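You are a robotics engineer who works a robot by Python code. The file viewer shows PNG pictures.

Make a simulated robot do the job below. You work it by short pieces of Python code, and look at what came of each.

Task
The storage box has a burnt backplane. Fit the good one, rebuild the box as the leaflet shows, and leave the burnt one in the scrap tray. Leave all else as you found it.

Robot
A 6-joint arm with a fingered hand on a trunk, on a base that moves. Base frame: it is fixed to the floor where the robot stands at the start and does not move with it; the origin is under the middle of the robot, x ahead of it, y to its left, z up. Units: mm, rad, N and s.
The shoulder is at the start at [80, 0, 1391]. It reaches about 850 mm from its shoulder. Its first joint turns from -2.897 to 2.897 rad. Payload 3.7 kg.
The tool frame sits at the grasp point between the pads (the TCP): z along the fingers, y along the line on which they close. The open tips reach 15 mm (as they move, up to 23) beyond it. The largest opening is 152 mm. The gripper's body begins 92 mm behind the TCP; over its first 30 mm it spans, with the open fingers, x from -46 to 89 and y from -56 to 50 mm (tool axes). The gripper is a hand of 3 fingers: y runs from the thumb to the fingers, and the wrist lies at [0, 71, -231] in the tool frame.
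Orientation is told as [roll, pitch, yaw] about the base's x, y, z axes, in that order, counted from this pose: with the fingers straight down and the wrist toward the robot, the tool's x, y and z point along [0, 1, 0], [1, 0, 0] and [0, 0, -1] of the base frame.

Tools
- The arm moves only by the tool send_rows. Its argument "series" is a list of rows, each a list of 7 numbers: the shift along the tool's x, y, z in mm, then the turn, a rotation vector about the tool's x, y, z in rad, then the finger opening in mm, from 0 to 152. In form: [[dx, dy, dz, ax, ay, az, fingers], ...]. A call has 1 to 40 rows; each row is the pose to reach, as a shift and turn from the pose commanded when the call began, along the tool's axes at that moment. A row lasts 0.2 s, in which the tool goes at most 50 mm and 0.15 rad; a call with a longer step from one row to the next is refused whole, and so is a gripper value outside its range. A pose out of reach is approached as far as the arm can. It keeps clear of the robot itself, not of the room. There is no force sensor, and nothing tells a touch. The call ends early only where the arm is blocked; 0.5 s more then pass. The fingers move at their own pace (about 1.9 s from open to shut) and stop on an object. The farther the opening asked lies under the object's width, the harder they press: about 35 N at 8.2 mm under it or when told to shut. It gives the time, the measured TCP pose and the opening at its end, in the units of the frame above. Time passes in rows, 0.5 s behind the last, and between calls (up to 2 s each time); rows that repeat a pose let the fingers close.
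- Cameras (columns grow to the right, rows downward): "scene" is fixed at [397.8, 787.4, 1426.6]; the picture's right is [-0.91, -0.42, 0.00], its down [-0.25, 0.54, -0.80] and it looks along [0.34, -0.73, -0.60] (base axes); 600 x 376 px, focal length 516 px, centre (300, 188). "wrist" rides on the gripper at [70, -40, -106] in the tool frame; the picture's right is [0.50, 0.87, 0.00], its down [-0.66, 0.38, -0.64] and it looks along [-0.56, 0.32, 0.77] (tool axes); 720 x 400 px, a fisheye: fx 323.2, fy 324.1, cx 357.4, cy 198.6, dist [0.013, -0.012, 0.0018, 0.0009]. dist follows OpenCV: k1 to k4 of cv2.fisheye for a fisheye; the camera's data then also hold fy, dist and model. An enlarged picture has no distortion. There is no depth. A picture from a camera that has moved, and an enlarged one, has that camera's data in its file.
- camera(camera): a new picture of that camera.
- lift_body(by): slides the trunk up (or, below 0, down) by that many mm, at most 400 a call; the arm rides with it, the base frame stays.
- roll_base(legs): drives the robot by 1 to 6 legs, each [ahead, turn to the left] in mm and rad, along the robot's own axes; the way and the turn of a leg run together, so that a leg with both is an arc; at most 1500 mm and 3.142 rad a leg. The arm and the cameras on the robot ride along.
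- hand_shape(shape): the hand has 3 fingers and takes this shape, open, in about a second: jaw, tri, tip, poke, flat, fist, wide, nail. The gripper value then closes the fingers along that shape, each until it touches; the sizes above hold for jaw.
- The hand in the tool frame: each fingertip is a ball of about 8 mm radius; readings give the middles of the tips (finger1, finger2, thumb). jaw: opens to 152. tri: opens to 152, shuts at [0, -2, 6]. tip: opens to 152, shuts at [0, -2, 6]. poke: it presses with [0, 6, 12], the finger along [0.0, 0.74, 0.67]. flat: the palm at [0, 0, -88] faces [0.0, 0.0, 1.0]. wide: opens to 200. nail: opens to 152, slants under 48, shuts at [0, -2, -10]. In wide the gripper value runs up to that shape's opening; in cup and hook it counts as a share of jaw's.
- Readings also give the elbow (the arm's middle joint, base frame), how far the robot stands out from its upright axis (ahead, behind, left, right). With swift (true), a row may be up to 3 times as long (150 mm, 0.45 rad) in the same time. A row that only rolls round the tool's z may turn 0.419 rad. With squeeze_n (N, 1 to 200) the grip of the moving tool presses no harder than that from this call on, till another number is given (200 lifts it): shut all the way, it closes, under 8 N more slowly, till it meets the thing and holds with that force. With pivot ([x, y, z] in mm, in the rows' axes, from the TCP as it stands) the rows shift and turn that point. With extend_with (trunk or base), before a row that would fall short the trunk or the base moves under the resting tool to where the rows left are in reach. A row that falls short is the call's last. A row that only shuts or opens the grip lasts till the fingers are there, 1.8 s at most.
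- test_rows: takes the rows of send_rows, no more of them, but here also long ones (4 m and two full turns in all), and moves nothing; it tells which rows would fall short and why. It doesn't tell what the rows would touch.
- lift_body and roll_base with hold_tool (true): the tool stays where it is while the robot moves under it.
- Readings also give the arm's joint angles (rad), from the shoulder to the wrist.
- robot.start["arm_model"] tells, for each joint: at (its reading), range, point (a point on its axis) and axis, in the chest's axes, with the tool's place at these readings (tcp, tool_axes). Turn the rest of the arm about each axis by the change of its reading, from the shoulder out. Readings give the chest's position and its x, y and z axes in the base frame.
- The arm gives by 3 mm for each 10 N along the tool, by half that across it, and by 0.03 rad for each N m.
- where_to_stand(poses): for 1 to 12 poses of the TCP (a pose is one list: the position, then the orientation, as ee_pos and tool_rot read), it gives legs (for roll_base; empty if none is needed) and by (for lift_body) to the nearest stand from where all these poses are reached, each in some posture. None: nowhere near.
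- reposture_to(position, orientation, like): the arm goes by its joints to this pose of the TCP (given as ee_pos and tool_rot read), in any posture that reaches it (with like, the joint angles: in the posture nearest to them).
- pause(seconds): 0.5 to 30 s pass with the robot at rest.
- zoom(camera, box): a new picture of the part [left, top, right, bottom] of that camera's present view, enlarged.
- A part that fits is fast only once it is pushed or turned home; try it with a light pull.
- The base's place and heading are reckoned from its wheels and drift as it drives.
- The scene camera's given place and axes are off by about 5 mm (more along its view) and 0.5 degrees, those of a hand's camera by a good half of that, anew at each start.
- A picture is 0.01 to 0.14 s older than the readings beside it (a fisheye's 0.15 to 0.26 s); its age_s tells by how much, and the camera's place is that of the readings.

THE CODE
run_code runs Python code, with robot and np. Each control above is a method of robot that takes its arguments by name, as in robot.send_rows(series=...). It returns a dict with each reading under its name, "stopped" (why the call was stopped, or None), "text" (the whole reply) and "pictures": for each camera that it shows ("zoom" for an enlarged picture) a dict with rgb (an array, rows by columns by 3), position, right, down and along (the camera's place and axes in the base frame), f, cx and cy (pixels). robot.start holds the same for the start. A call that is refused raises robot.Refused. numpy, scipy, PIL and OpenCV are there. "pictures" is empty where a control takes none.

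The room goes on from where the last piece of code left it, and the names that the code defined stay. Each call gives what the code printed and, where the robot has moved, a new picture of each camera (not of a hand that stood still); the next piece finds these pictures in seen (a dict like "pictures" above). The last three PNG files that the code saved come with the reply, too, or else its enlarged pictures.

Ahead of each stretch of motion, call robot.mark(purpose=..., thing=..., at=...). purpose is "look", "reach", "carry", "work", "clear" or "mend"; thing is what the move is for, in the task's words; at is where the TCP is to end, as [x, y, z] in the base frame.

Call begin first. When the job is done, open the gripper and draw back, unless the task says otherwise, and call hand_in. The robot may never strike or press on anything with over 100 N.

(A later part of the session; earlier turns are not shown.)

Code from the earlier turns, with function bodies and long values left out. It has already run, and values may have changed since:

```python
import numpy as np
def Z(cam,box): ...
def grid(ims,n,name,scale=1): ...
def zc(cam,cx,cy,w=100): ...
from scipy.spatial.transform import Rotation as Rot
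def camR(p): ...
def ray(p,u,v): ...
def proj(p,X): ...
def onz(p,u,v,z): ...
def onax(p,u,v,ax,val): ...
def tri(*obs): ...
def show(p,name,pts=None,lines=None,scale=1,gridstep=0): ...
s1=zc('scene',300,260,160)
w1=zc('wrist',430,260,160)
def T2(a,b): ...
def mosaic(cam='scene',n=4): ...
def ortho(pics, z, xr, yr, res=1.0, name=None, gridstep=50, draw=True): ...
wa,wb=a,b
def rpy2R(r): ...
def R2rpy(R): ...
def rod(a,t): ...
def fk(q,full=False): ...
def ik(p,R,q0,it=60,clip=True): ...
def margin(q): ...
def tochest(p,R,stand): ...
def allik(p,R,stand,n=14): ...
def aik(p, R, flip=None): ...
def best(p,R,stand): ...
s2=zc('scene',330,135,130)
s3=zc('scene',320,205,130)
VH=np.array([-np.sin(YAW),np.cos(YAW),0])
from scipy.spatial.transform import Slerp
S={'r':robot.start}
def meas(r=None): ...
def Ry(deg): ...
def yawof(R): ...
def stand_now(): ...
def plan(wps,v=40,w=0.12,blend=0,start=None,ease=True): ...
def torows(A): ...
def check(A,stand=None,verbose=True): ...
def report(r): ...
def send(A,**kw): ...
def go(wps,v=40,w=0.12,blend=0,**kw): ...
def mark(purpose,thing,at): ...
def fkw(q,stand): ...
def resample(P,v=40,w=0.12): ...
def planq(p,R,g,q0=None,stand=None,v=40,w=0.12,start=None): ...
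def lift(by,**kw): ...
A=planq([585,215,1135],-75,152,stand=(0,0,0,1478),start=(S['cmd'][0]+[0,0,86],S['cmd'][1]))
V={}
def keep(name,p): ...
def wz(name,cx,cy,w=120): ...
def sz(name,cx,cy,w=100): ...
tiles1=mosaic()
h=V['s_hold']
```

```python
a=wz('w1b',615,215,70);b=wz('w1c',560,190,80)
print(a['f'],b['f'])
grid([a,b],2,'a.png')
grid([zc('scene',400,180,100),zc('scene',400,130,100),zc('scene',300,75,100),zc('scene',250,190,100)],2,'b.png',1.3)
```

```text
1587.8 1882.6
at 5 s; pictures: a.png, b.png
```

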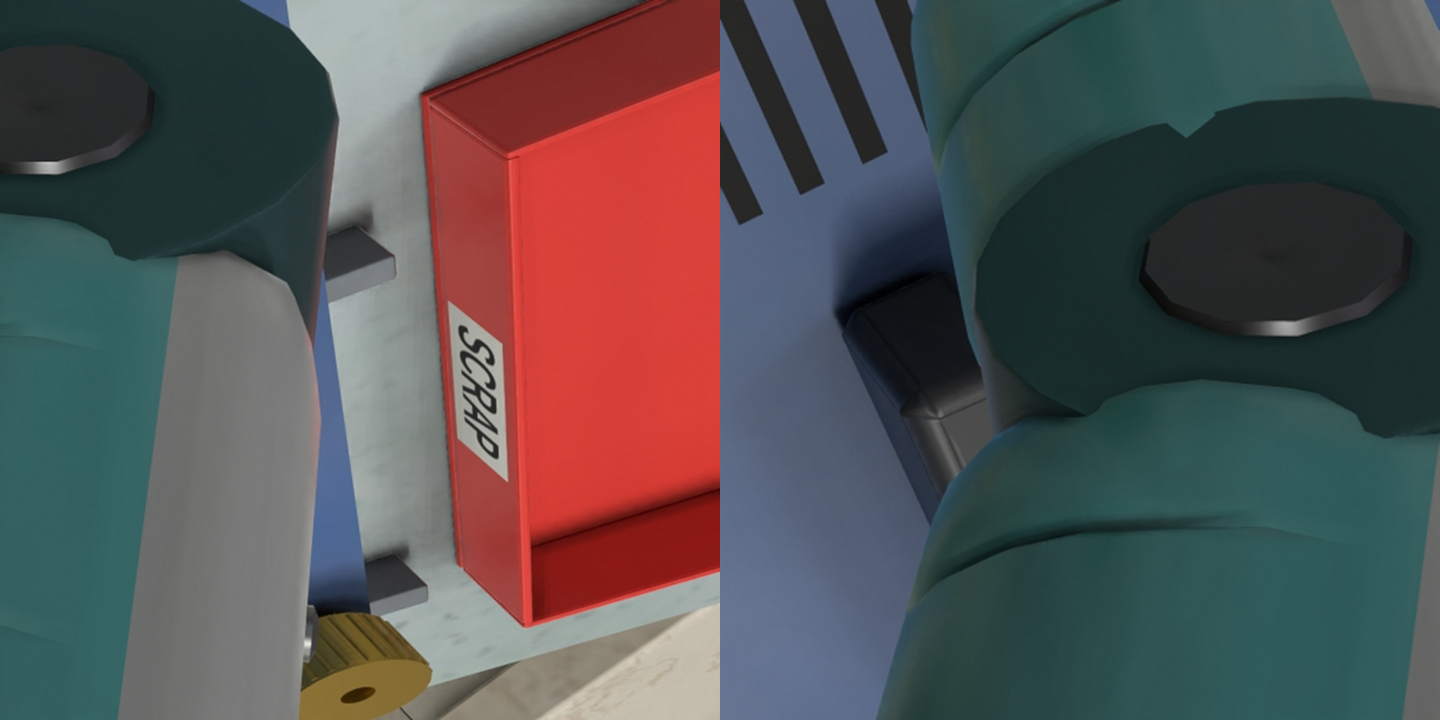

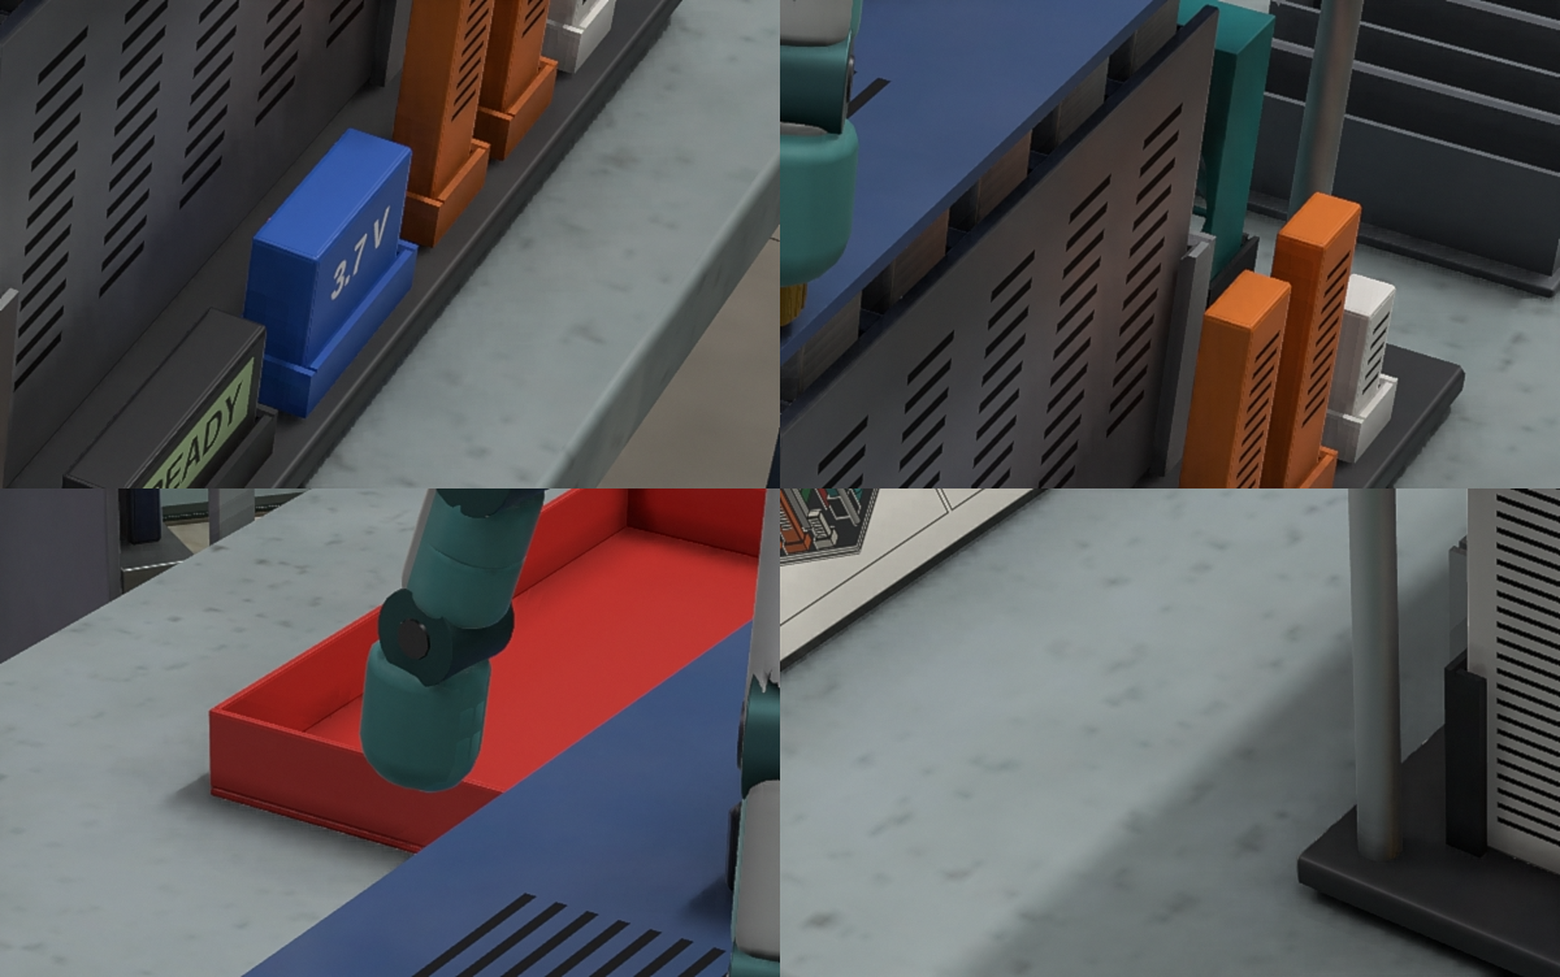

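```python
p=V['w1b']
print(onz(p,357,225,855),onz(p,394,555,855), onz(p,424,95,855),onz(p,459,565,855))
print(onz(V['s_lid'],283/2,165/2,858))
BC=np.array([646.5,18,0])
def ok(p,yaw,sh,zs=(1476,)):
    return max(best(p,Ry(yaw),(sh[0]-80,sh[1],0,z))[1] for z in zs)
def rng_yaw(p,sh,z):
    az=np.degrees(np.arctan2(p[1]-sh[1],p[0]-sh[0]))
    f=[y for y in range(-180,0,4) if ok(p,y+az,sh,(z,))>0.03]
    return len(f)*4
for sh in [(130,-190),(150,-175),(150,-200),(150,-220),(170,-200),(170,-220),(170,-240),(190,-220)]:
    o=[]
    for v in (125,-40):
        c=BC+v*VH;o+= [ok([c[0],c[1],z],142.6,sh) for z in (1030,1190)]
    for c in [(569,-197),(541,-412)]:
        o+=[ok([c[0],c[1],z],142.6,sh) for z in (1015,1070)]
    lid=[ok([710,-410,885],y,sh,(1476,1376,1276)) for y in (112.6,172.6,-127.4)]+[ok([646,18,1100],y,sh) for y in (112.6,172.6,-127.4)]
    print(sh,np.round(o,2),np.round(lid,2),[rng_yaw(n,sh,z) for n in ([608,185,1045],[684,-146,1045]) for z in (1476,1376)])
```

```text
[ 784.59 -320.89  855.  ] [ 756.25 -522.4   855.  ] [ 810.1  -276.41  855.  ] [ 772.39 -547.07  855.  ]
[ 924.55 -546.58  858.  ]
(130, -190) [-9.   -9.    0.54  0.16  0.52  0.35  0.03  0.01] [ 0.59  0.15 -9.    0.19  0.37  0.39] [52, 68, 92, 88]
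(150, -175) [-9.    0.32  0.48  0.11  0.48  0.33 -0.02 -0.04] [ 0.71  0.29 -9.    0.1   0.34  0.38] [68, 88, 108, 76]
(150, -200) [-9.    0.41  0.48  0.11  0.48  0.31  0.03  0.01] [0.65 0.21 0.43 0.12 0.39 0.35] [60, 76, 108, 76]
(150, -220) [-9.   -9.    0.49  0.12  0.46  0.29  0.07  0.04] [0.61 0.15 0.5  0.14 0.43 0.33] [48, 68, 104, 80]
(170, -200) [-9.    0.29  0.43  0.06  0.46  0.28  0.   -0.02] [0.64 0.2  0.42 0.05 0.39 0.32] [68, 88, 108, 72]
(170, -220) [-9.    0.36  0.43  0.07  0.44  0.26  0.05  0.02] [0.7  0.15 0.4  0.06 0.42 0.3 ] [60, 80, 112, 72]
(170, -240) [-9.   -9.    0.44  0.08  0.42  0.25  0.09  0.06] [0.75 0.1  0.38 0.09 0.46 0.27] [48, 68, 124, 72]
(190, -220) [-9.    0.26  0.38  0.02  0.41  0.24  0.02 -0.  ] [0.79 0.35 0.58 0.   0.42 0.27] [68, 92, 92, 64]
at 5 s; pictures: none, as the robot has not moved
```

```python
mark('reach','near lid nut',S['cmd'][0])
r=robot.roll_base(legs=[[205,-1.396]],hold_tool=True)
report(r);print(r['text'])
S['stand']=1
```

```text
t 16.6 stop None pos [ 583.1  218.5 1133.8] rpy [ -0.06   0.   -74.6 ] err [-1.9  3.5 -1.2] [-0.02  0.06  0.4 ] gap 151.9
  tips [[72.8, 42.3, 5.9], [-72.8, 41.2, 6.1], [-0.5, -84.4, 6.3]] q [-2.058, 0.991, 0.0, 0.885, 0.632, -1.562, 2.072] chest [144.2, -122.5, 1477.9]
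t: 16.6
ee_pos: [583.1, 218.5, 1133.8]
tool_rot: [-0.001, 0.0, -1.302]
finger_gap: 151.9
shape: jaw
fingertips: [[72.8, 42.3, 5.9], [-72.8, 41.2, 6.1], [-0.5, -84.4, 6.3]]
joint angles: [-2.058, 0.991, 0.0, 0.885, 0.632, -1.562, 2.072]
elbow: [398.4, -10.1, 1318.8]
trunk travel left (down, up): [-838.0, 2.0]
robot x, y, heading: [146.9, -122.0, -1.389]
stands out: [268.0, 349.0, 586.0, 304.0]
chest position: [144.2, -122.5, 1477.9]
chest axes: [[0.1833, -0.983, 0.0001], [0.983, 0.1833, -0.0002], [0.0002, 0.0002, 1.0]]
at 17 s; pictures: scene, wrist
```

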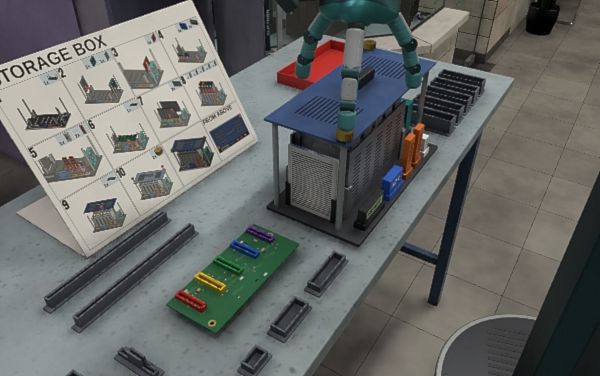

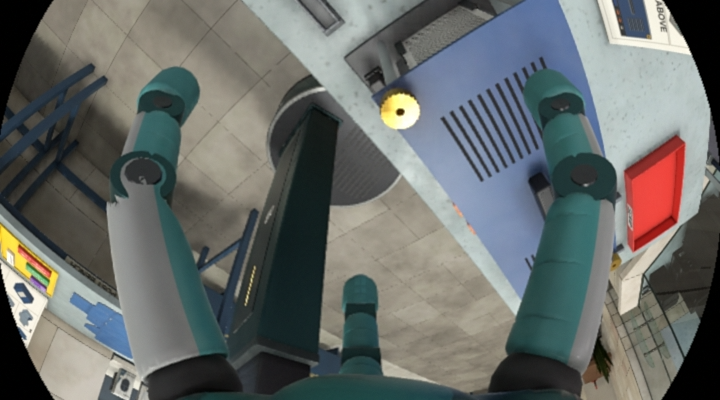

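```python
S['cmd']=meas()
S['cmd']=(S['cmd'][0],Ry(yawof(S['cmd'][1])))
def keep(name,p):
    p=dict(p);p['tcp']=meas();p['cmd']=(S['cmd'][0].copy(),S['cmd'][1].copy());p['stand']=S.get('stand',0);p['t']=S['r']['t'];p['q']=S['r']['joint angles'];p['chest']=stand_now();V[name]=p;return p
for k in V: V[k]['t']=4.6
for k,p in [('s1',s1),('s2',s2),('s3',s3),('w0a',w1),('w0b',wb)]:
    p=dict(p);p['tcp']=meas(robot.start);p['cmd']=(np.array([432.0,415.2,1030.5]),Ry(0));p['stand']=0;p['t']=0;V[k]=p
show(wz('w2nut',430,100,200),'a.png',scale=1.5)
p=V['w2nut']
print(p['tcp'][1].T@(p['position']-p['tcp'][0]),(camR(p)@p['tcp'][1]).round(4).tolist())
for z in (1477,1427,1377,1327):
    st=stand_now()[:3]+(z,)
    print(z,[y for y in range(-180,0,5) if best([603,178,1044],Ry(y),st)[1]>0.02])
```

```text
[  70.52  -41.74 -106.87] [[0.498, 0.8672, -0.0013], [-0.6642, 0.3805, -0.6434], [-0.5575, 0.3214, 0.7654]]
1477 [-180, -175, -170, -165, -160, -155, -150, -130, -125, -120, -115, -110, -105, -100, -95, -90, -85, -80, -75, -70, -65]
1427 [-180, -175, -170, -165, -160, -155, -150, -130, -125, -120, -115, -110, -105, -100, -95, -90, -85, -80, -75, -70, -65, -60, -55]
1377 [-180, -175, -170, -165, -160, -155, -150, -130, -125, -120, -115, -110, -105, -100, -95, -90, -85, -80, -75, -70, -65, -60, -55, -50, -45]
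1327 [-180, -175, -170, -165, -160, -155, -150, -125, -120, -115, -110, -105, -100, -95, -90, -85, -80, -75, -70, -65, -60, -55, -50, -45, -40]
at 17 s; pictures: a.png
```

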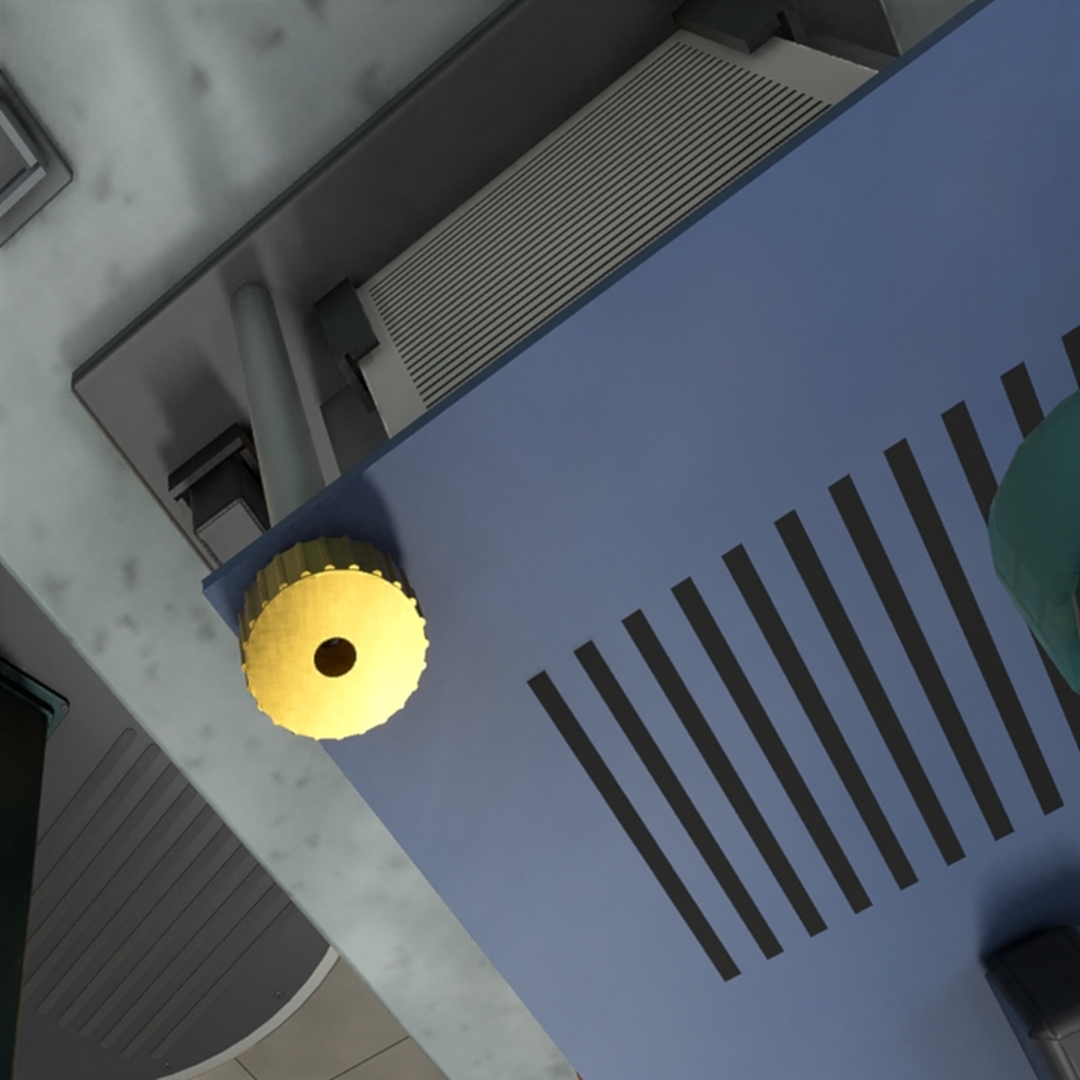

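```python
n=onz(V['w2nut'],335/1.5,657/1.5,1054.5);print(n)
mark('reach','near lid nut',[n[0],n[1],1085])
go([([n[0],n[1],1128],-128,42)])
lift(-42)
show(wz('w3nut',358,120,200),'a.png',scale=1.5)
show(sz('s3nut',345,115,100),'b.png',scale=2)
```

```text
[ 599.01  197.28 1054.5 ]
t 19.0 stop None pos [ 598.4  197.9 1129.2] rpy [   0.      0.11 -128.17] err [-0.61  0.62  1.2 ] [ 0.09 -0.07 -0.17] gap 44.5
  tips [[20.5, 12.4, 3.9], [-20.8, 12.2, 3.8], [-0.4, -30.0, 5.2]] q [-2.1, 0.826, 0.0, 1.218, 0.129, -1.356, 2.967] chest [144.1, -122.8, 1477.9]
t 20.1 stop None pos [ 599.1  198.3 1086.1] rpy [   0.      0.   -128.06] err [0.09 1.02 0.1 ] [ 0.    0.   -0.06] gap 42.4
  tips [[25.1, 14.3, 5.6], [-24.9, 14.7, 6.7], [0.0, -29.5, 5.7]] q [-2.098, 0.826, 0.0, 1.211, 0.129, -1.349, 2.964] chest [144.3, -121.6, 1437.3]
at 20 s; pictures: scene, wrist, a.png, b.png
```

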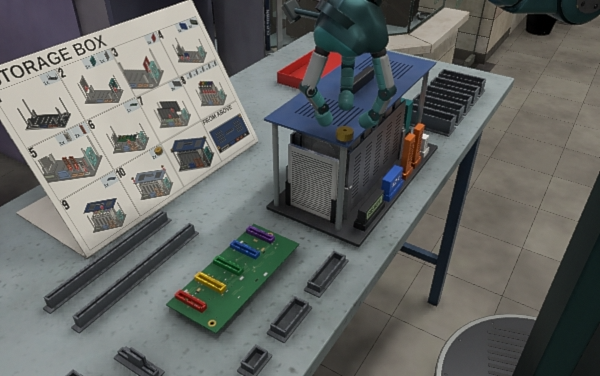

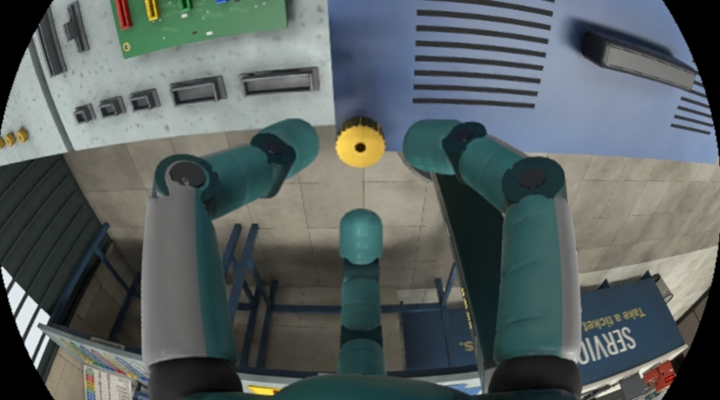

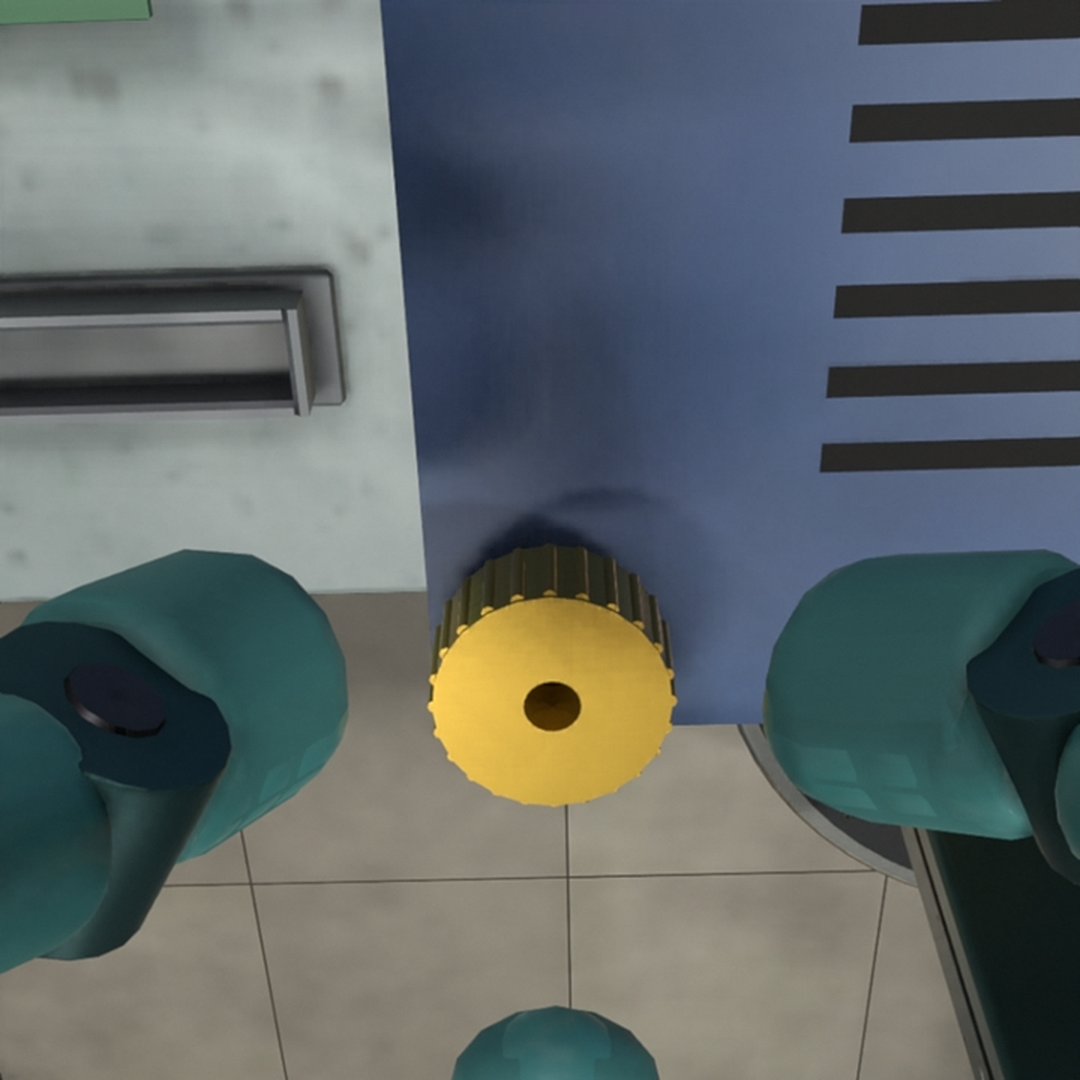

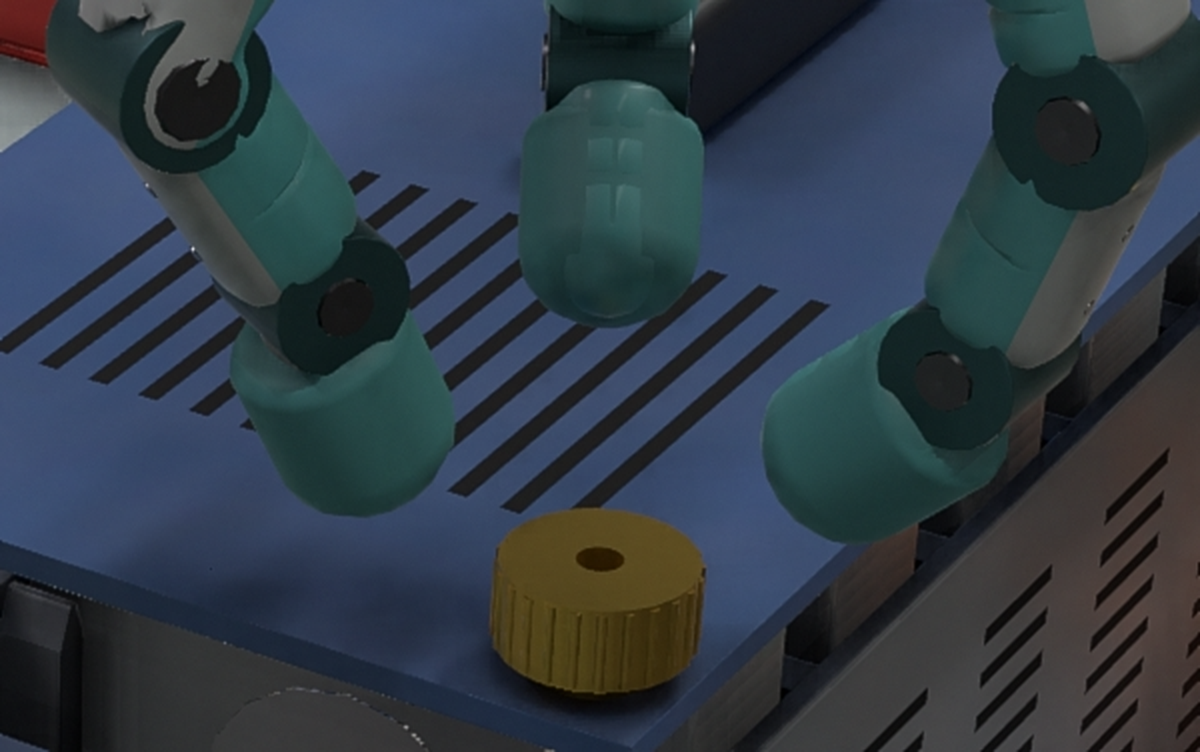

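```python
show(wz('w3slot',480,60,170),'a.png',scale=1.5)
show(wz('w3brd',215,55,170),'b.png',scale=1.5)
show(wz('w3hand',630,60,110),'c.png',scale=1.5)
print([V[k]['f'] for k in ('w3slot','w3brd','w3hand')])
```

```text
[969.7, 889.9, 415.6]
at 20 s; pictures: a.png, b.png, c.png
```

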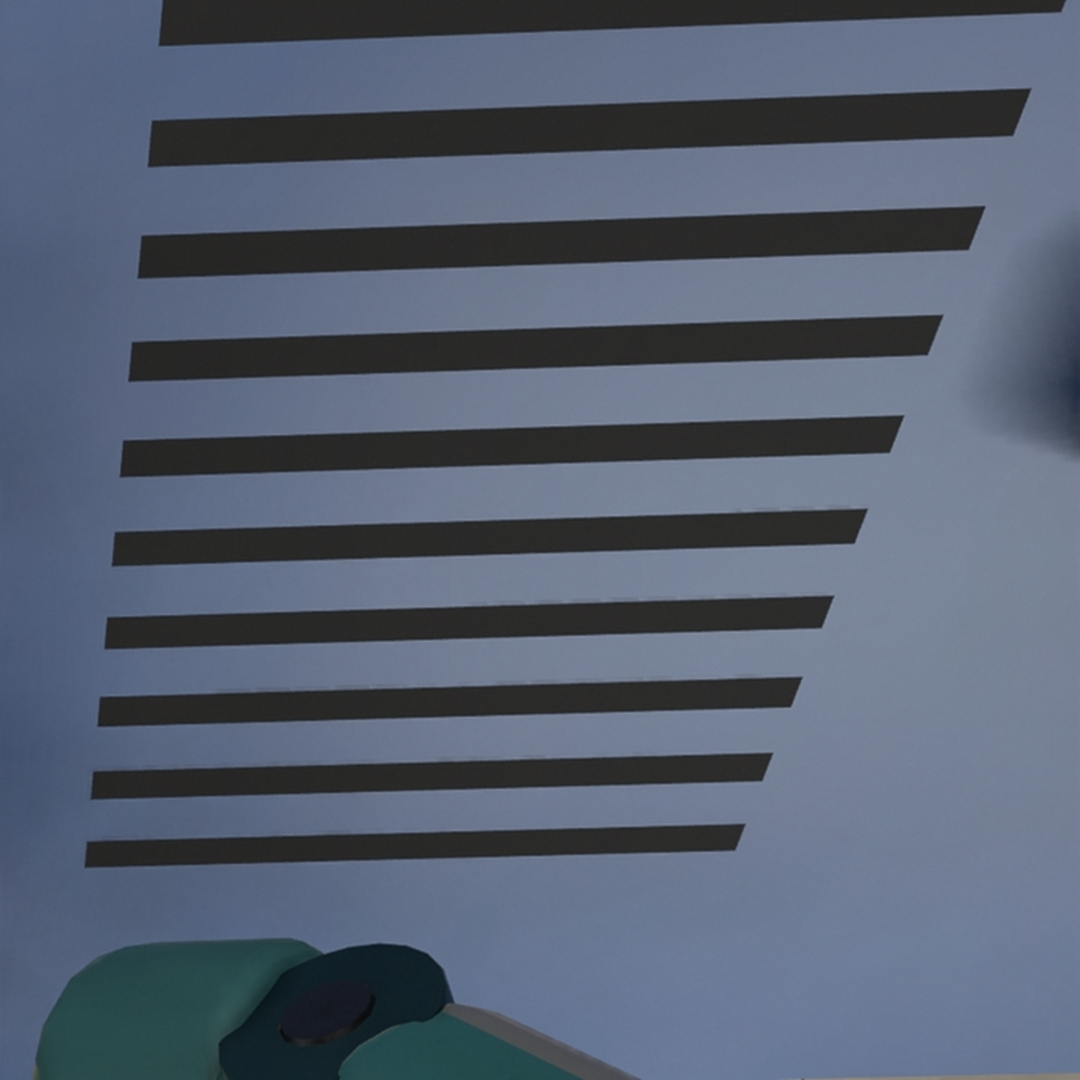

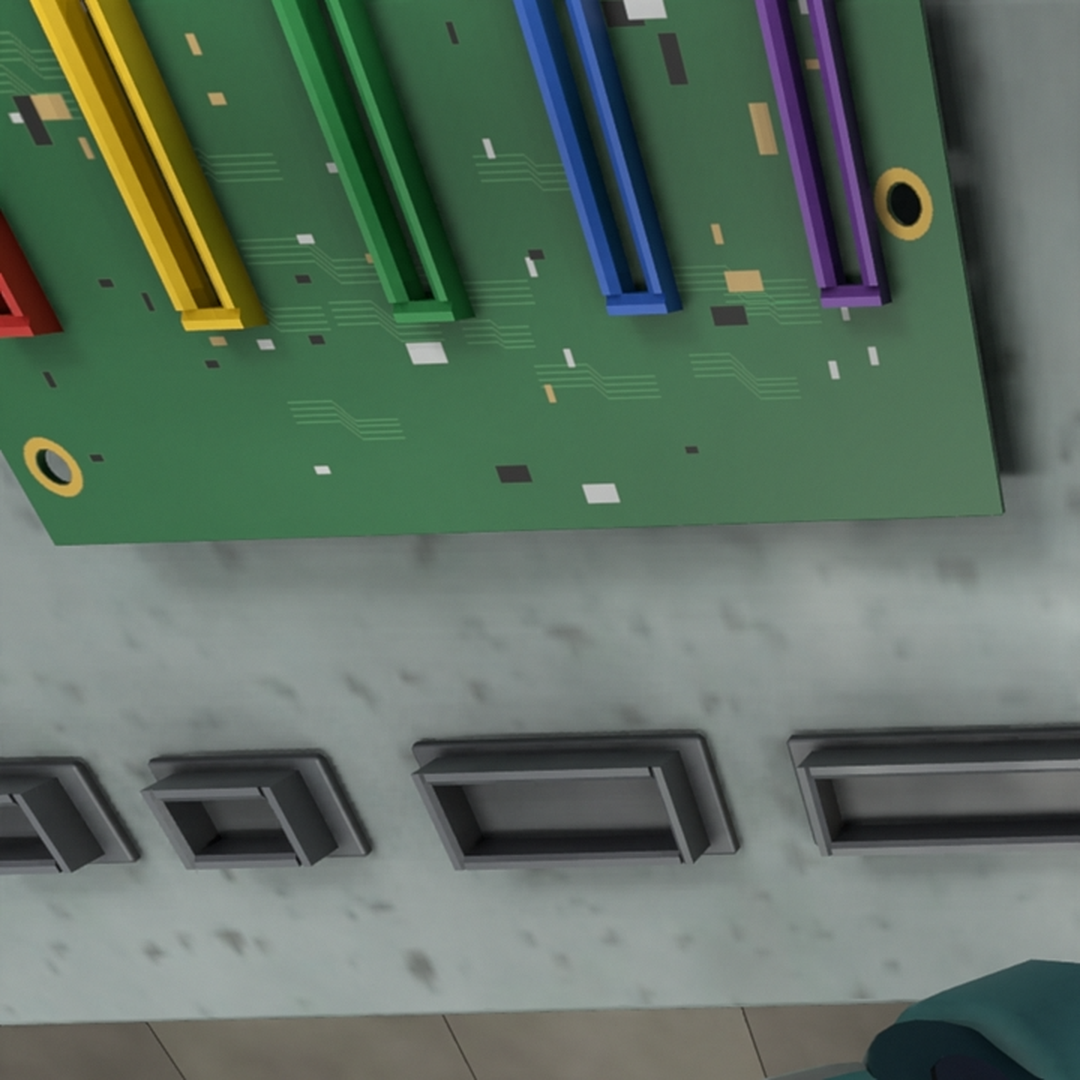

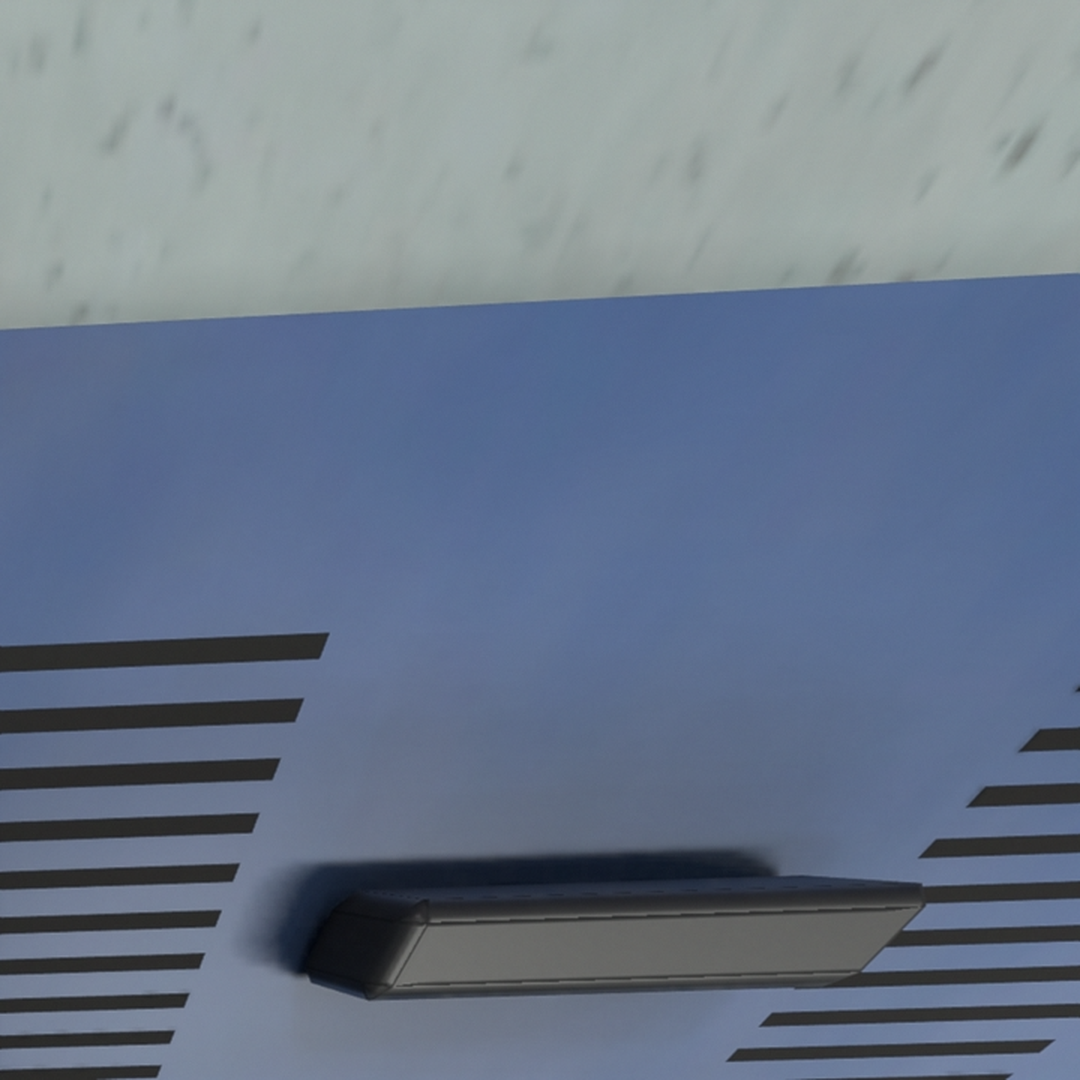

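```python
from scipy.optimize import least_squares
from scipy.sparse import lil_matrix
OBS=[]
def ob(view,sc,**kw):
    for k,(u,v) in kw.items():
        OBS[:]=[o for o in OBS if not(o[0]==view and o[1]==k)]
        OBS.append((view,k,u/sc,v/sc))
def obl(view,sc,pre,k0,L,step=1): ob(view,sc,**{pre+str(k0+i*step):a for i,a in enumerate(L)})
obl('s2',2,'L',11,[(277,170),(316,182),(354,195),(393,207),(432,219),(471,232),(510,244),(549,256),(590,269),(631,281),(671,294)],-1)
obl('s2',2,'R',11,[(488,14),(524,25),(562,35),(599,46),(637,57),(675,68),(713,79),(752,90),(791,101)],-1)
obl('w1nut',1.5,'L',0,[(596,741),(643,712),(691,683),(742,652),(794,620),(846,588),(901,554),(957,520)])
obl('w1nut',1.5,'R',0,[(774,1039),(817,1017),(861,996),(906,974),(952,951),(999,928),(1047,905)])
obl('w2nut',1.5,'L',0,[(536,676),(583,645),(631,614),(680,582),(731,549),(784,514),(838,479),(894,443),(951,405),(1011,367)])
obl('w2nut',1.5,'R',0,[(733,977),(776,956),(820,933),(864,910),(910,886),(957,861),(1005,836),(1055,810)])
obl('w3slot',1.5,'L',0,[(86,854),(92,785),(99,711),(106,633),(113,549),(122,458),(130,361),(139,257),(150,143)])
obl('w3slot',1.5,'R',0,[(740,837),(768,767),(797,692),(828,612),(861,526),(897,434),(936,335),(977,228),(1022,112)])
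ob('s1',2,cw=(341,482),cb=(275,527),ct=(266,230),bFR=(595,254),cs1=(430,258),cs2=(416,285),cw2=(162,512),cw3=(142,654),plFL=(1043,260),h1FR=(965,379),h1FL=(746,654),h1BL=(629,601),bBR=(254,103))
ob('w0a',1.5,cw=(886,346),cb=(972,306),ct=(851,581),bFR=(547,542),cs1=(707,548),cs2=(732,525),plFL=(102,512),h1FR=(201,402),h1FL=(507,148),h1BL=(604,211),bBR=(813,689))
ob('w3brd',1.5,cw=(601,493),cb=(514,474),ct=(763,128),bFR=(1003,513),cs1=(873,356),cs2=(834,370),cw2=(427,353),cw3=(322,470),h1BL=(789,738))
ob('s2',2,nutL=(738,331),lidFL=(763,477));ob('s3nut',2,nutL=(600,559))
ob('w1nut',1.5,nutL=(405,720),lidFL=(276,651),plFL=(119,446),h1FR=(36,315))
ob('w2nut',1.5,nutL=(335,657),lidFL=(204,592),plFL=(74,390))
ob('w3nut',1.5,nutL=(552,706),h1FR=(344,402))
CP0=np.array([70.3,-40.3,-106.3]);CR0=Rot.from_matrix(np.array([[0.4995,0.8663,-0.001],[-0.6625,0.3815,-0.644],[-0.5575,0.322,0.765]]).T).as_matrix()
SP0=np.array(V['s1']['position']);SR0=Rot.from_matrix(camR(V['s1']).T).as_matrix()
CAL={'he':np.zeros(6),'sc':np.zeros(6),'st':{},'pose':{},'lm':{}}
REF=1
def isscene(p): return np.linalg.norm(np.array(p['position'])-SP0)<1
def toolprior(p):
    Rc=Rot.from_matrix(camR(p).T).as_matrix()@CR0.T;pc=np.array(p['position'])-Rc@CP0
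    pm,Rm=p['tcp']
    return 0.7*pm+0.3*pc,Rot.from_matrix([Rm,Rc]).mean([0.6,0.4]).as_matrix()
def rv(x): return Rot.from_rotvec(x).as_matrix()
def standT(s,st=None):
    st=CAL['st'] if st is None else st
    a=st.get(s,np.zeros(3));Rz=rod([0,0,1],a[2]);c=np.array([650,0,0.])
    return Rz,c-Rz@c+[a[0],a[1],0]
def toolpose(p,cal=CAL):
    if '_tp' not in p: p['_tp']=toolprior(p)
    t,R=p['_tp'];d=cal['pose'].get(p['t'],np.zeros(6));Rz,tz=standT(p['stand'],cal['st'])
    return Rz@(t+d[:3])+tz,Rz@rv(d[3:])@R
def C(p,cal=CAL,tool=False):
    if isinstance(p,str): p=V[p]
    q=dict(p)
    if isscene(p): pos=SP0+cal['sc'][:3];R=rv(cal['sc'][3:])@SR0
    else:
        t,Rt=(np.zeros(3),np.eye(3)) if tool else toolpose(p,cal)
        pos=t+Rt@(CP0+cal['he'][:3]);R=Rt@rv(cal['he'][3:])@CR0
    q['position']=pos;q['right'],q['down'],q['along']=R.T;return q
EXTRA=[]
def BA(verbose=True):
    cnt={}
    for v,k,u,w in OBS: cnt.setdefault(k,set()).add('s' if isscene(V[v]) else V[v]['t'])
    O=[o for o in OBS if len(cnt[o[1]])>1 or o[1].startswith('T_')]
    lms=sorted({o[1] for o in O});ts=sorted({V[o[0]]['t'] for o in O if not isscene(V[o[0]])})
    sts=sorted({V[o[0]]['stand'] for o in O if not isscene(V[o[0]])}-{REF})
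    for k in lms:
        if k not in CAL['lm']: CAL['lm'][k]=tri(*[(C(o[0]),o[2],o[3]) for o in O if o[1]==k])[0]
    x0=np.concatenate([CAL['he'],CAL['sc']]+[CAL['st'].get(s,np.zeros(3)) for s in sts]+[CAL['pose'].get(t,np.zeros(6)) for t in ts]+[CAL['lm'][k] for k in lms])
    a=12+3*len(sts);b=a+6*len(ts)
    def unp(x): return {'he':x[:6],'sc':x[6:12],'st':{s:x[12+3*i:15+3*i] for i,s in enumerate(sts)},'pose':{t:x[a+6*i:a+6*i+6] for i,t in enumerate(ts)},'lm':{k:x[b+3*i:b+3*i+3] for i,k in enumerate(lms)}}
    views=sorted({o[0] for o in O});byv={v:[o for o in O if o[0]==v] for v in views}
    uv={v:np.array([o[2:] for o in byv[v]]) for v in views}
    def res(x):
        c=unp(x);r=[]
        for v in views: r.append(((np.atleast_2d(proj(C(v,c),[c['lm'][o[1]] for o in byv[v]]))-uv[v])/0.8).ravel())
        r.append(c['he']/np.r_[[2.5]*3,[0.005]*3]);r.append(c['sc']/np.r_[[15]*3,[0.02]*3])
        for s in sts: r.append(c['st'][s]/[50,50,0.1])
        for t in ts: r.append(c['pose'][t]/np.r_[[0.45]*3,[0.0009]*3])
        for f in EXTRA: r.append(np.atleast_1d(f(c)))
        return np.concatenate(r)
    sc=np.concatenate([[1]*3+[.003]*3]*2+[[1,1,.003]]*len(sts)+[[1]*3+[.003]*3]*len(ts)+[[1]*3]*len(lms))
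    s=least_squares(res,x0,x_scale=sc,loss='soft_l1',f_scale=2,max_nfev=25)
    c=unp(s.x)
    for k in ('he','sc'): CAL[k]=c[k].copy()
    for k in ('st','pose','lm'): CAL[k].update({a_:b_.copy() for a_,b_ in c[k].items()})
    cov=np.linalg.pinv(s.jac.T@s.jac);sd=np.sqrt(np.diag(cov));CAL['sd']=unp(sd)
    if verbose:
        print('cost',s.cost,'he',c['he'][:3],np.degrees(c['he'][3:]),'sd',sd[:3],np.degrees(sd[3:6]));print('sc',c['sc'][:3],np.degrees(c['sc'][3:]))
        print('stands',{k:(v[:2],round(float(np.degrees(v[2])),2)) for k,v in c['st'].items()})
        for v in views:
            e=np.linalg.norm(np.atleast_2d(proj(C(v),[c['lm'][o[1]] for o in byv[v]]))-uv[v],axis=1)
            if e.max()>2.2: print(v,[(o[1],round(float(x),1)) for o,x in zip(byv[v],e) if x>2.2])
LM=CAL['lm']
BA()
for t,d in CAL['pose'].items(): print(t,d[:3],np.degrees(d[3:]))
for k in ('nutL','lidFL','L1','L8','R1','R8','cw','ct','bFR','plFL','h1FR'): print(k,LM[k],CAL['sd']['lm'][k])
print(toolpose(V['w3nut'])[0])
```

```text
cost 86.77094184303611 he [ 0.85 -1.43 -6.1 ] [-0.11 -0.14  0.36] sd [1.53 1.49 4.71] [0.09 0.1  0.29]
sc [-6.24  6.03 -0.85] [-0.7   0.46  0.54]
stands {0: (array([ 0.14, 10.04]), 1.42)}
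s1 [('bBR', 4.8)]
w3slot [('R1', 3.5)]
0 [ 1.04 -0.57  0.59] [-0.03 -0.03 -0.  ]
4.6 [-1.16  1.01 -0.99] [0.02 0.14 0.01]
16.6 [ 2.11 -1.74 -0.33] [-0.01 -0.04 -0.  ]
20.1 [2.92 0.39 1.19] [-0.03 -0.07 -0.02]
nutL [ 601.98  197.9  1064.78] [1.92 1.39 4.85]
lidFL [ 591.91  211.36 1049.26] [1.9  1.34 4.88]
L1 [ 624.51  168.35 1050.62] [2.   1.54 4.88]
L8 [ 675.8   162.33 1050.59] [2.16 1.69 4.88]
R1 [ 616.52   99.69 1050.72] [2.07 1.9  4.93]
R8 [ 667.68   94.47 1051.45] [2.21 1.99 4.91]
cw [655.86 339.95 887.3 ] [2.21 1.26 5.19]
ct [703.78 284.36 887.6 ] [2.33 1.47 5.21]
bFR [640.34 260.49 886.83] [2.08 1.29 5.22]
plFL [559.94 212.87 879.12] [1.84 1.28 5.24]
h1FR [564.37 245.25 870.95] [1.86 1.16 5.27]
[ 601.73  198.52 1087.39]
at 20 s; pictures: none, as the robot has not moved
```

```python
def BA(verbose=True,iters=6):
    cnt={}
    for v,k,u,w in OBS: cnt.setdefault(k,set()).add('s' if isscene(V[v]) else V[v]['t'])
    O=[o for o in OBS if len(cnt[o[1]])>1]
    lms=sorted({o[1] for o in O});ts=sorted({V[o[0]]['t'] for o in O if not isscene(V[o[0]])})
    sts=sorted({V[o[0]]['stand'] for o in O if not isscene(V[o[0]])}-{REF})
    for k in lms:
        if k not in CAL['lm']: CAL['lm'][k]=tri(*[(C(o[0]),o[2],o[3]) for o in O if o[1]==k])[0]
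    x=np.concatenate([CAL['he'],CAL['sc']]+[CAL['st'].get(s,np.zeros(3)) for s in sts]+[CAL['pose'].get(t,np.zeros(6)) for t in ts]+[CAL['lm'][k] for k in lms])
    a=12+3*len(sts);b=a+6*len(ts)
    def unp(x): return {'he':x[:6],'sc':x[6:12],'st':{s:x[12+3*i:15+3*i] for i,s in enumerate(sts)},'pose':{t:x[a+6*i:a+6*i+6] for i,t in enumerate(ts)},'lm':{k:x[b+3*i:b+3*i+3] for i,k in enumerate(lms)}}
    views=sorted({o[0] for o in O});byv={v:[o for o in O if o[0]==v] for v in views}
    uv={v:np.array([o[2:] for o in byv[v]]) for v in views};nim=2*len(O)
    def res(x):
        c=unp(x);r=[]
        for v in views: r.append(((np.atleast_2d(proj(C(v,c),[c['lm'][o[1]] for o in byv[v]]))-uv[v])/0.8).ravel())
        r.append(c['he']/np.r_[[2.]*3,[0.004]*3])
        Rz,tz=standT(0,c['st'])
        r.append((SP0+c['sc'][:3]-(Rz@SP0+tz))/5);r.append(Rot.from_matrix(rv(c['sc'][3:])@Rz.T).as_rotvec()/0.009)
        for s in sts: r.append(c['st'][s]/[50,50,0.1])
        for t in ts: r.append(c['pose'][t]/np.r_[[0.45]*3,[0.0009]*3])
        for f in EXTRA: r.append(np.atleast_1d(f(c)))
        return np.concatenate(r)
    sc=np.concatenate([[1]*3+[.003]*3]*2+[[1,1,.003]]*len(sts)+[[1]*3+[.003]*3]*len(ts)+[[1]*3]*len(lms))
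    for it in range(iters):
        r=res(x);J=np.empty((len(r),len(x)))
        for i in range(len(x)):
            d=x.copy();d[i]+=sc[i]*0.01;J[:,i]=(res(d)-r)/0.01
        w=np.ones(len(r))
        if it>0: w[:nim]=1/np.sqrt(np.maximum(1,np.abs(r[:nim])/2))
        H=(J*w[:,None]).T@(J*w[:,None]);dx=-np.linalg.solve(H+1e-6*np.eye(len(x)),J.T@(w*w*r));x=x+dx*sc
        if it>0 and np.abs(dx).max()<0.03: break
    c=unp(x)
    for k in ('he','sc'): CAL[k]=c[k].copy()
    for k in ('st','pose','lm'): CAL[k].update({a_:b_.copy() for a_,b_ in c[k].items()})
    sd=np.sqrt(np.diag(np.linalg.inv(H+1e-6*np.eye(len(x)))))*sc;CAL['sd']=unp(sd)
    if verbose:
        r=res(x);print('it',it,'chi img',(r[:nim]**2).sum().round(1),nim,'prior',(r[nim:]**2).sum().round(1),'he',c['he'][:3],np.degrees(c['he'][3:]),'sd',sd[:3],np.degrees(sd[3:6]));print('sc',c['sc'][:3],np.degrees(c['sc'][3:]))
        print('stands',{k:(v[:2].round(1).tolist(),round(float(np.degrees(v[2])),2)) for k,v in c['st'].items()})
        for v in views:
            e=np.linalg.norm(np.atleast_2d(proj(C(v),[c['lm'][o[1]] for o in byv[v]]))-uv[v],axis=1)
            if e.max()>2.2: print(v,[(o[1],round(float(x),1)) for o,x in zip(byv[v],e) if x>2.2])
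BA(iters=10)
for t,d in CAL['pose'].items(): print(t,d[:3],np.degrees(d[3:]))
for k in ('nutL','lidFL','L1','L8','R1','R8','cw','ct','bFR','plFL','h1FR'): print(k,LM[k],CAL['sd']['lm'][k])
print(toolpose(V['w3nut'])[0])
```

```text
it 2 chi img 33.0 222 prior 18.7 he [-0.73 -2.41 -0.84] [ 0.04 -0.14 -0.07] sd [0.8  0.73 1.87] [0.07 0.08 0.16]
sc [-17.7    9.07  -5.18] [-0.61  0.31  1.03]
stands {0: ([-3.8, 12.8], 1.41)}
0 [-0.17  0.14  0.08] [ 0.   -0.01 -0.02]
4.6 [ 0.13 -0.16 -0.78] [0.   0.06 0.02]
16.6 [-0.21 -0.25 -0.17] [ 0.   -0.04 -0.02]
20.1 [0.21 0.25 0.92] [-0.   -0.01  0.02]
nutL [ 597.89  199.31 1057.6 ] [0.66 0.63 2.01]
lidFL [ 587.65  212.88 1041.98] [0.64 0.63 2.04]
L1 [ 620.9   169.65 1043.24] [0.72 0.69 2.04]
L8 [ 672.78  163.97 1043.22] [0.84 0.77 2.05]
R1 [ 613.17  100.58 1043.24] [0.79 0.87 2.1 ]
R8 [ 665.14   95.29 1043.89] [0.9  0.95 2.12]
cw [651.33 343.34 879.61] [0.87 0.78 2.28]
ct [700.1  287.71 879.64] [0.95 0.82 2.3 ]
bFR [636.4  263.2  878.95] [0.79 0.69 2.31]
plFL [555.74 215.   871.57] [0.63 0.64 2.33]
h1FR [560.06 247.38 863.11] [0.63 0.6  2.35]
[ 599.02  198.39 1087.12]
at 20 s; pictures: none, as the robot has not moved
```

```python
def sphere_outline(p,c,r):
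    d=c-p['position'];d/=np.linalg.norm(d);a=np.cross(d,[0.3,0.2,1]);a/=np.linalg.norm(a);b=np.cross(d,a)
    t=np.linspace(0,2*np.pi,40)[:,None];return c+r*(np.cos(t)*a+np.sin(t)*b)
def circ(c,r,R=np.eye(3)):
    t=np.linspace(0,2*np.pi,48);return np.array(c)+(np.stack([r*np.cos(t),r*np.sin(t),0*t],1))@R.T
t,R=toolpose(V['w3nut']);tips=np.array(S['r']['fingertips'])@R.T+t
wz('w3f',358,180,230)
for nm,f,sc in (('w3f','a.png',1.5),('s3nut','b.png',2)):
    p=C(nm);show(p,f,pts=tips,lines=[sphere_outline(p,c,8) for c in tips]+[circ(LM['nutL'],12)],scale=sc)
```

```text
at 20 s; pictures: a.png, b.png
```

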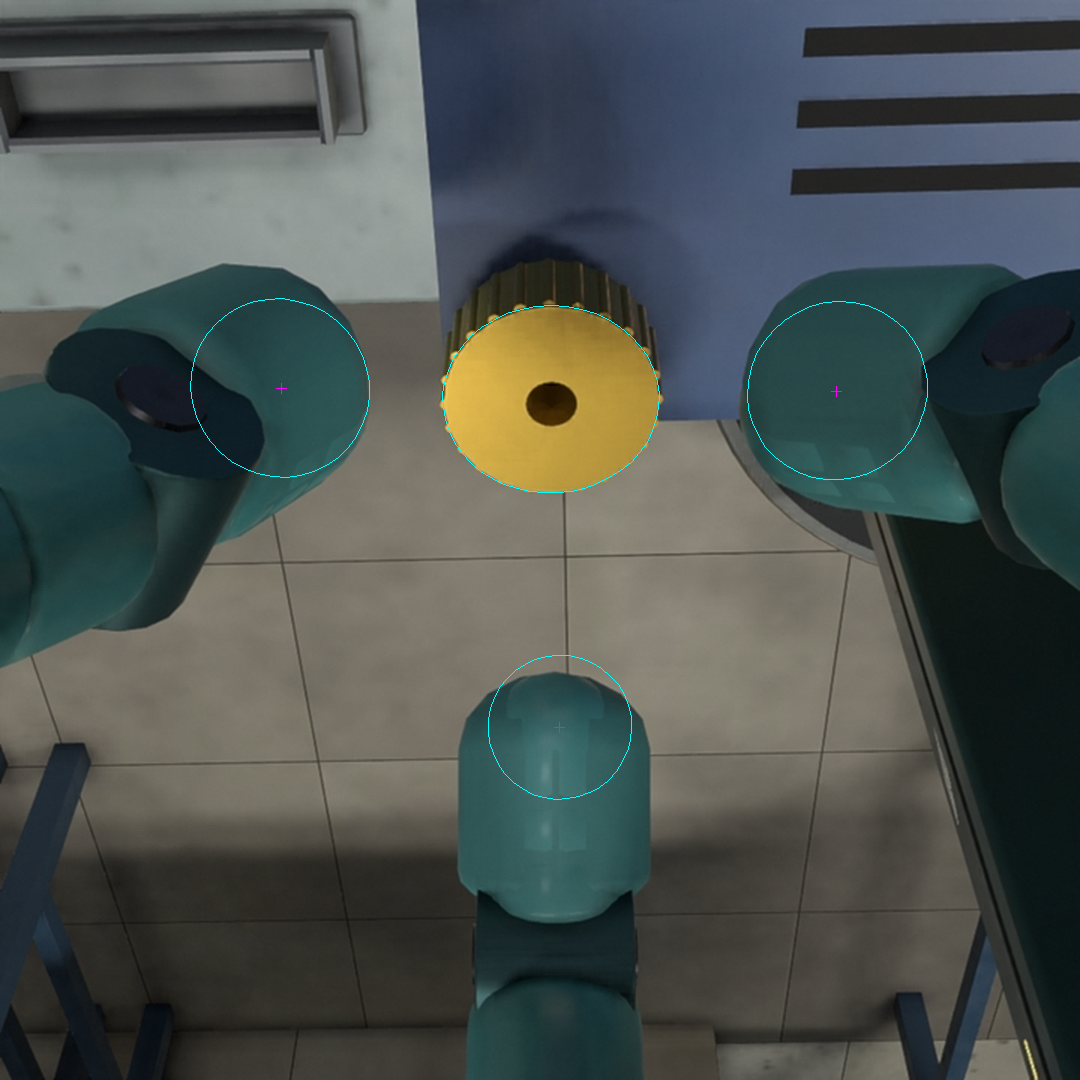

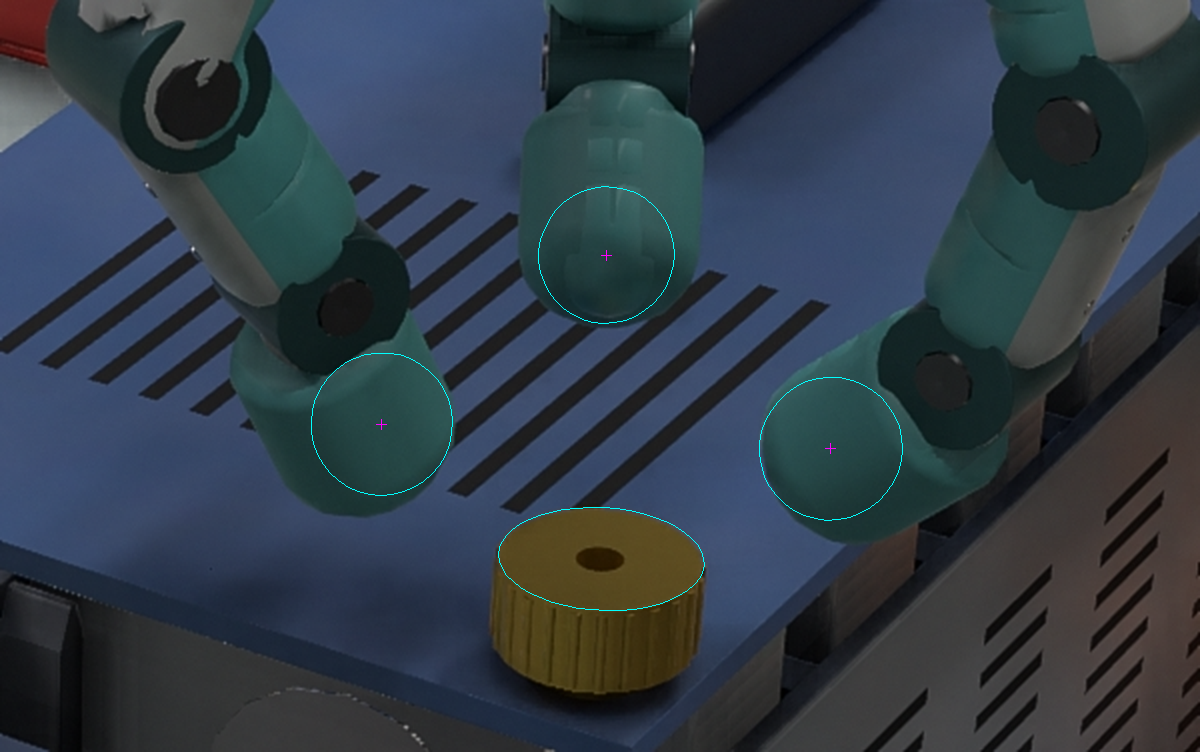

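```python
def rebase(p=None,R=None):
    S['cmd']=(S['cmd'][0] if p is None else np.array(p,float),S['cmd'][1] if R is None else R)
rebase(toolpose(V['w3nut'])[0])
G=np.array([LM['nutL'][0],LM['nutL'][1],1059.5])
mark('reach','near lid nut',G)
A=plan([(G,-128,38)],v=12)
A+= [(G,Ry(-128),12)]
send(A,squeeze_n=25)
show(wz('w4nut',358,170,160),'a.png',scale=1.5)
show(sz('s4nut',345,125,100),'b.png',scale=2)
```

```text
t 23.1 stop None pos [ 598.2  198.4 1058. ] rpy [  -0.11   -0.17 -128.  ] err [ 0.31 -0.91 -1.5 ] [-0.06  0.2   0.  ] gap 21.6
  tips [[14.9, 8.7, 6.0], [-14.4, 7.8, 4.8], [-0.4, -18.3, 5.4]] q [-2.101, 0.792, 0.0, 1.168, 0.131, -1.274, 2.957] chest [143.7, -121.7, 1437.2]
at 23 s; pictures: scene, wrist, a.png, b.png
```

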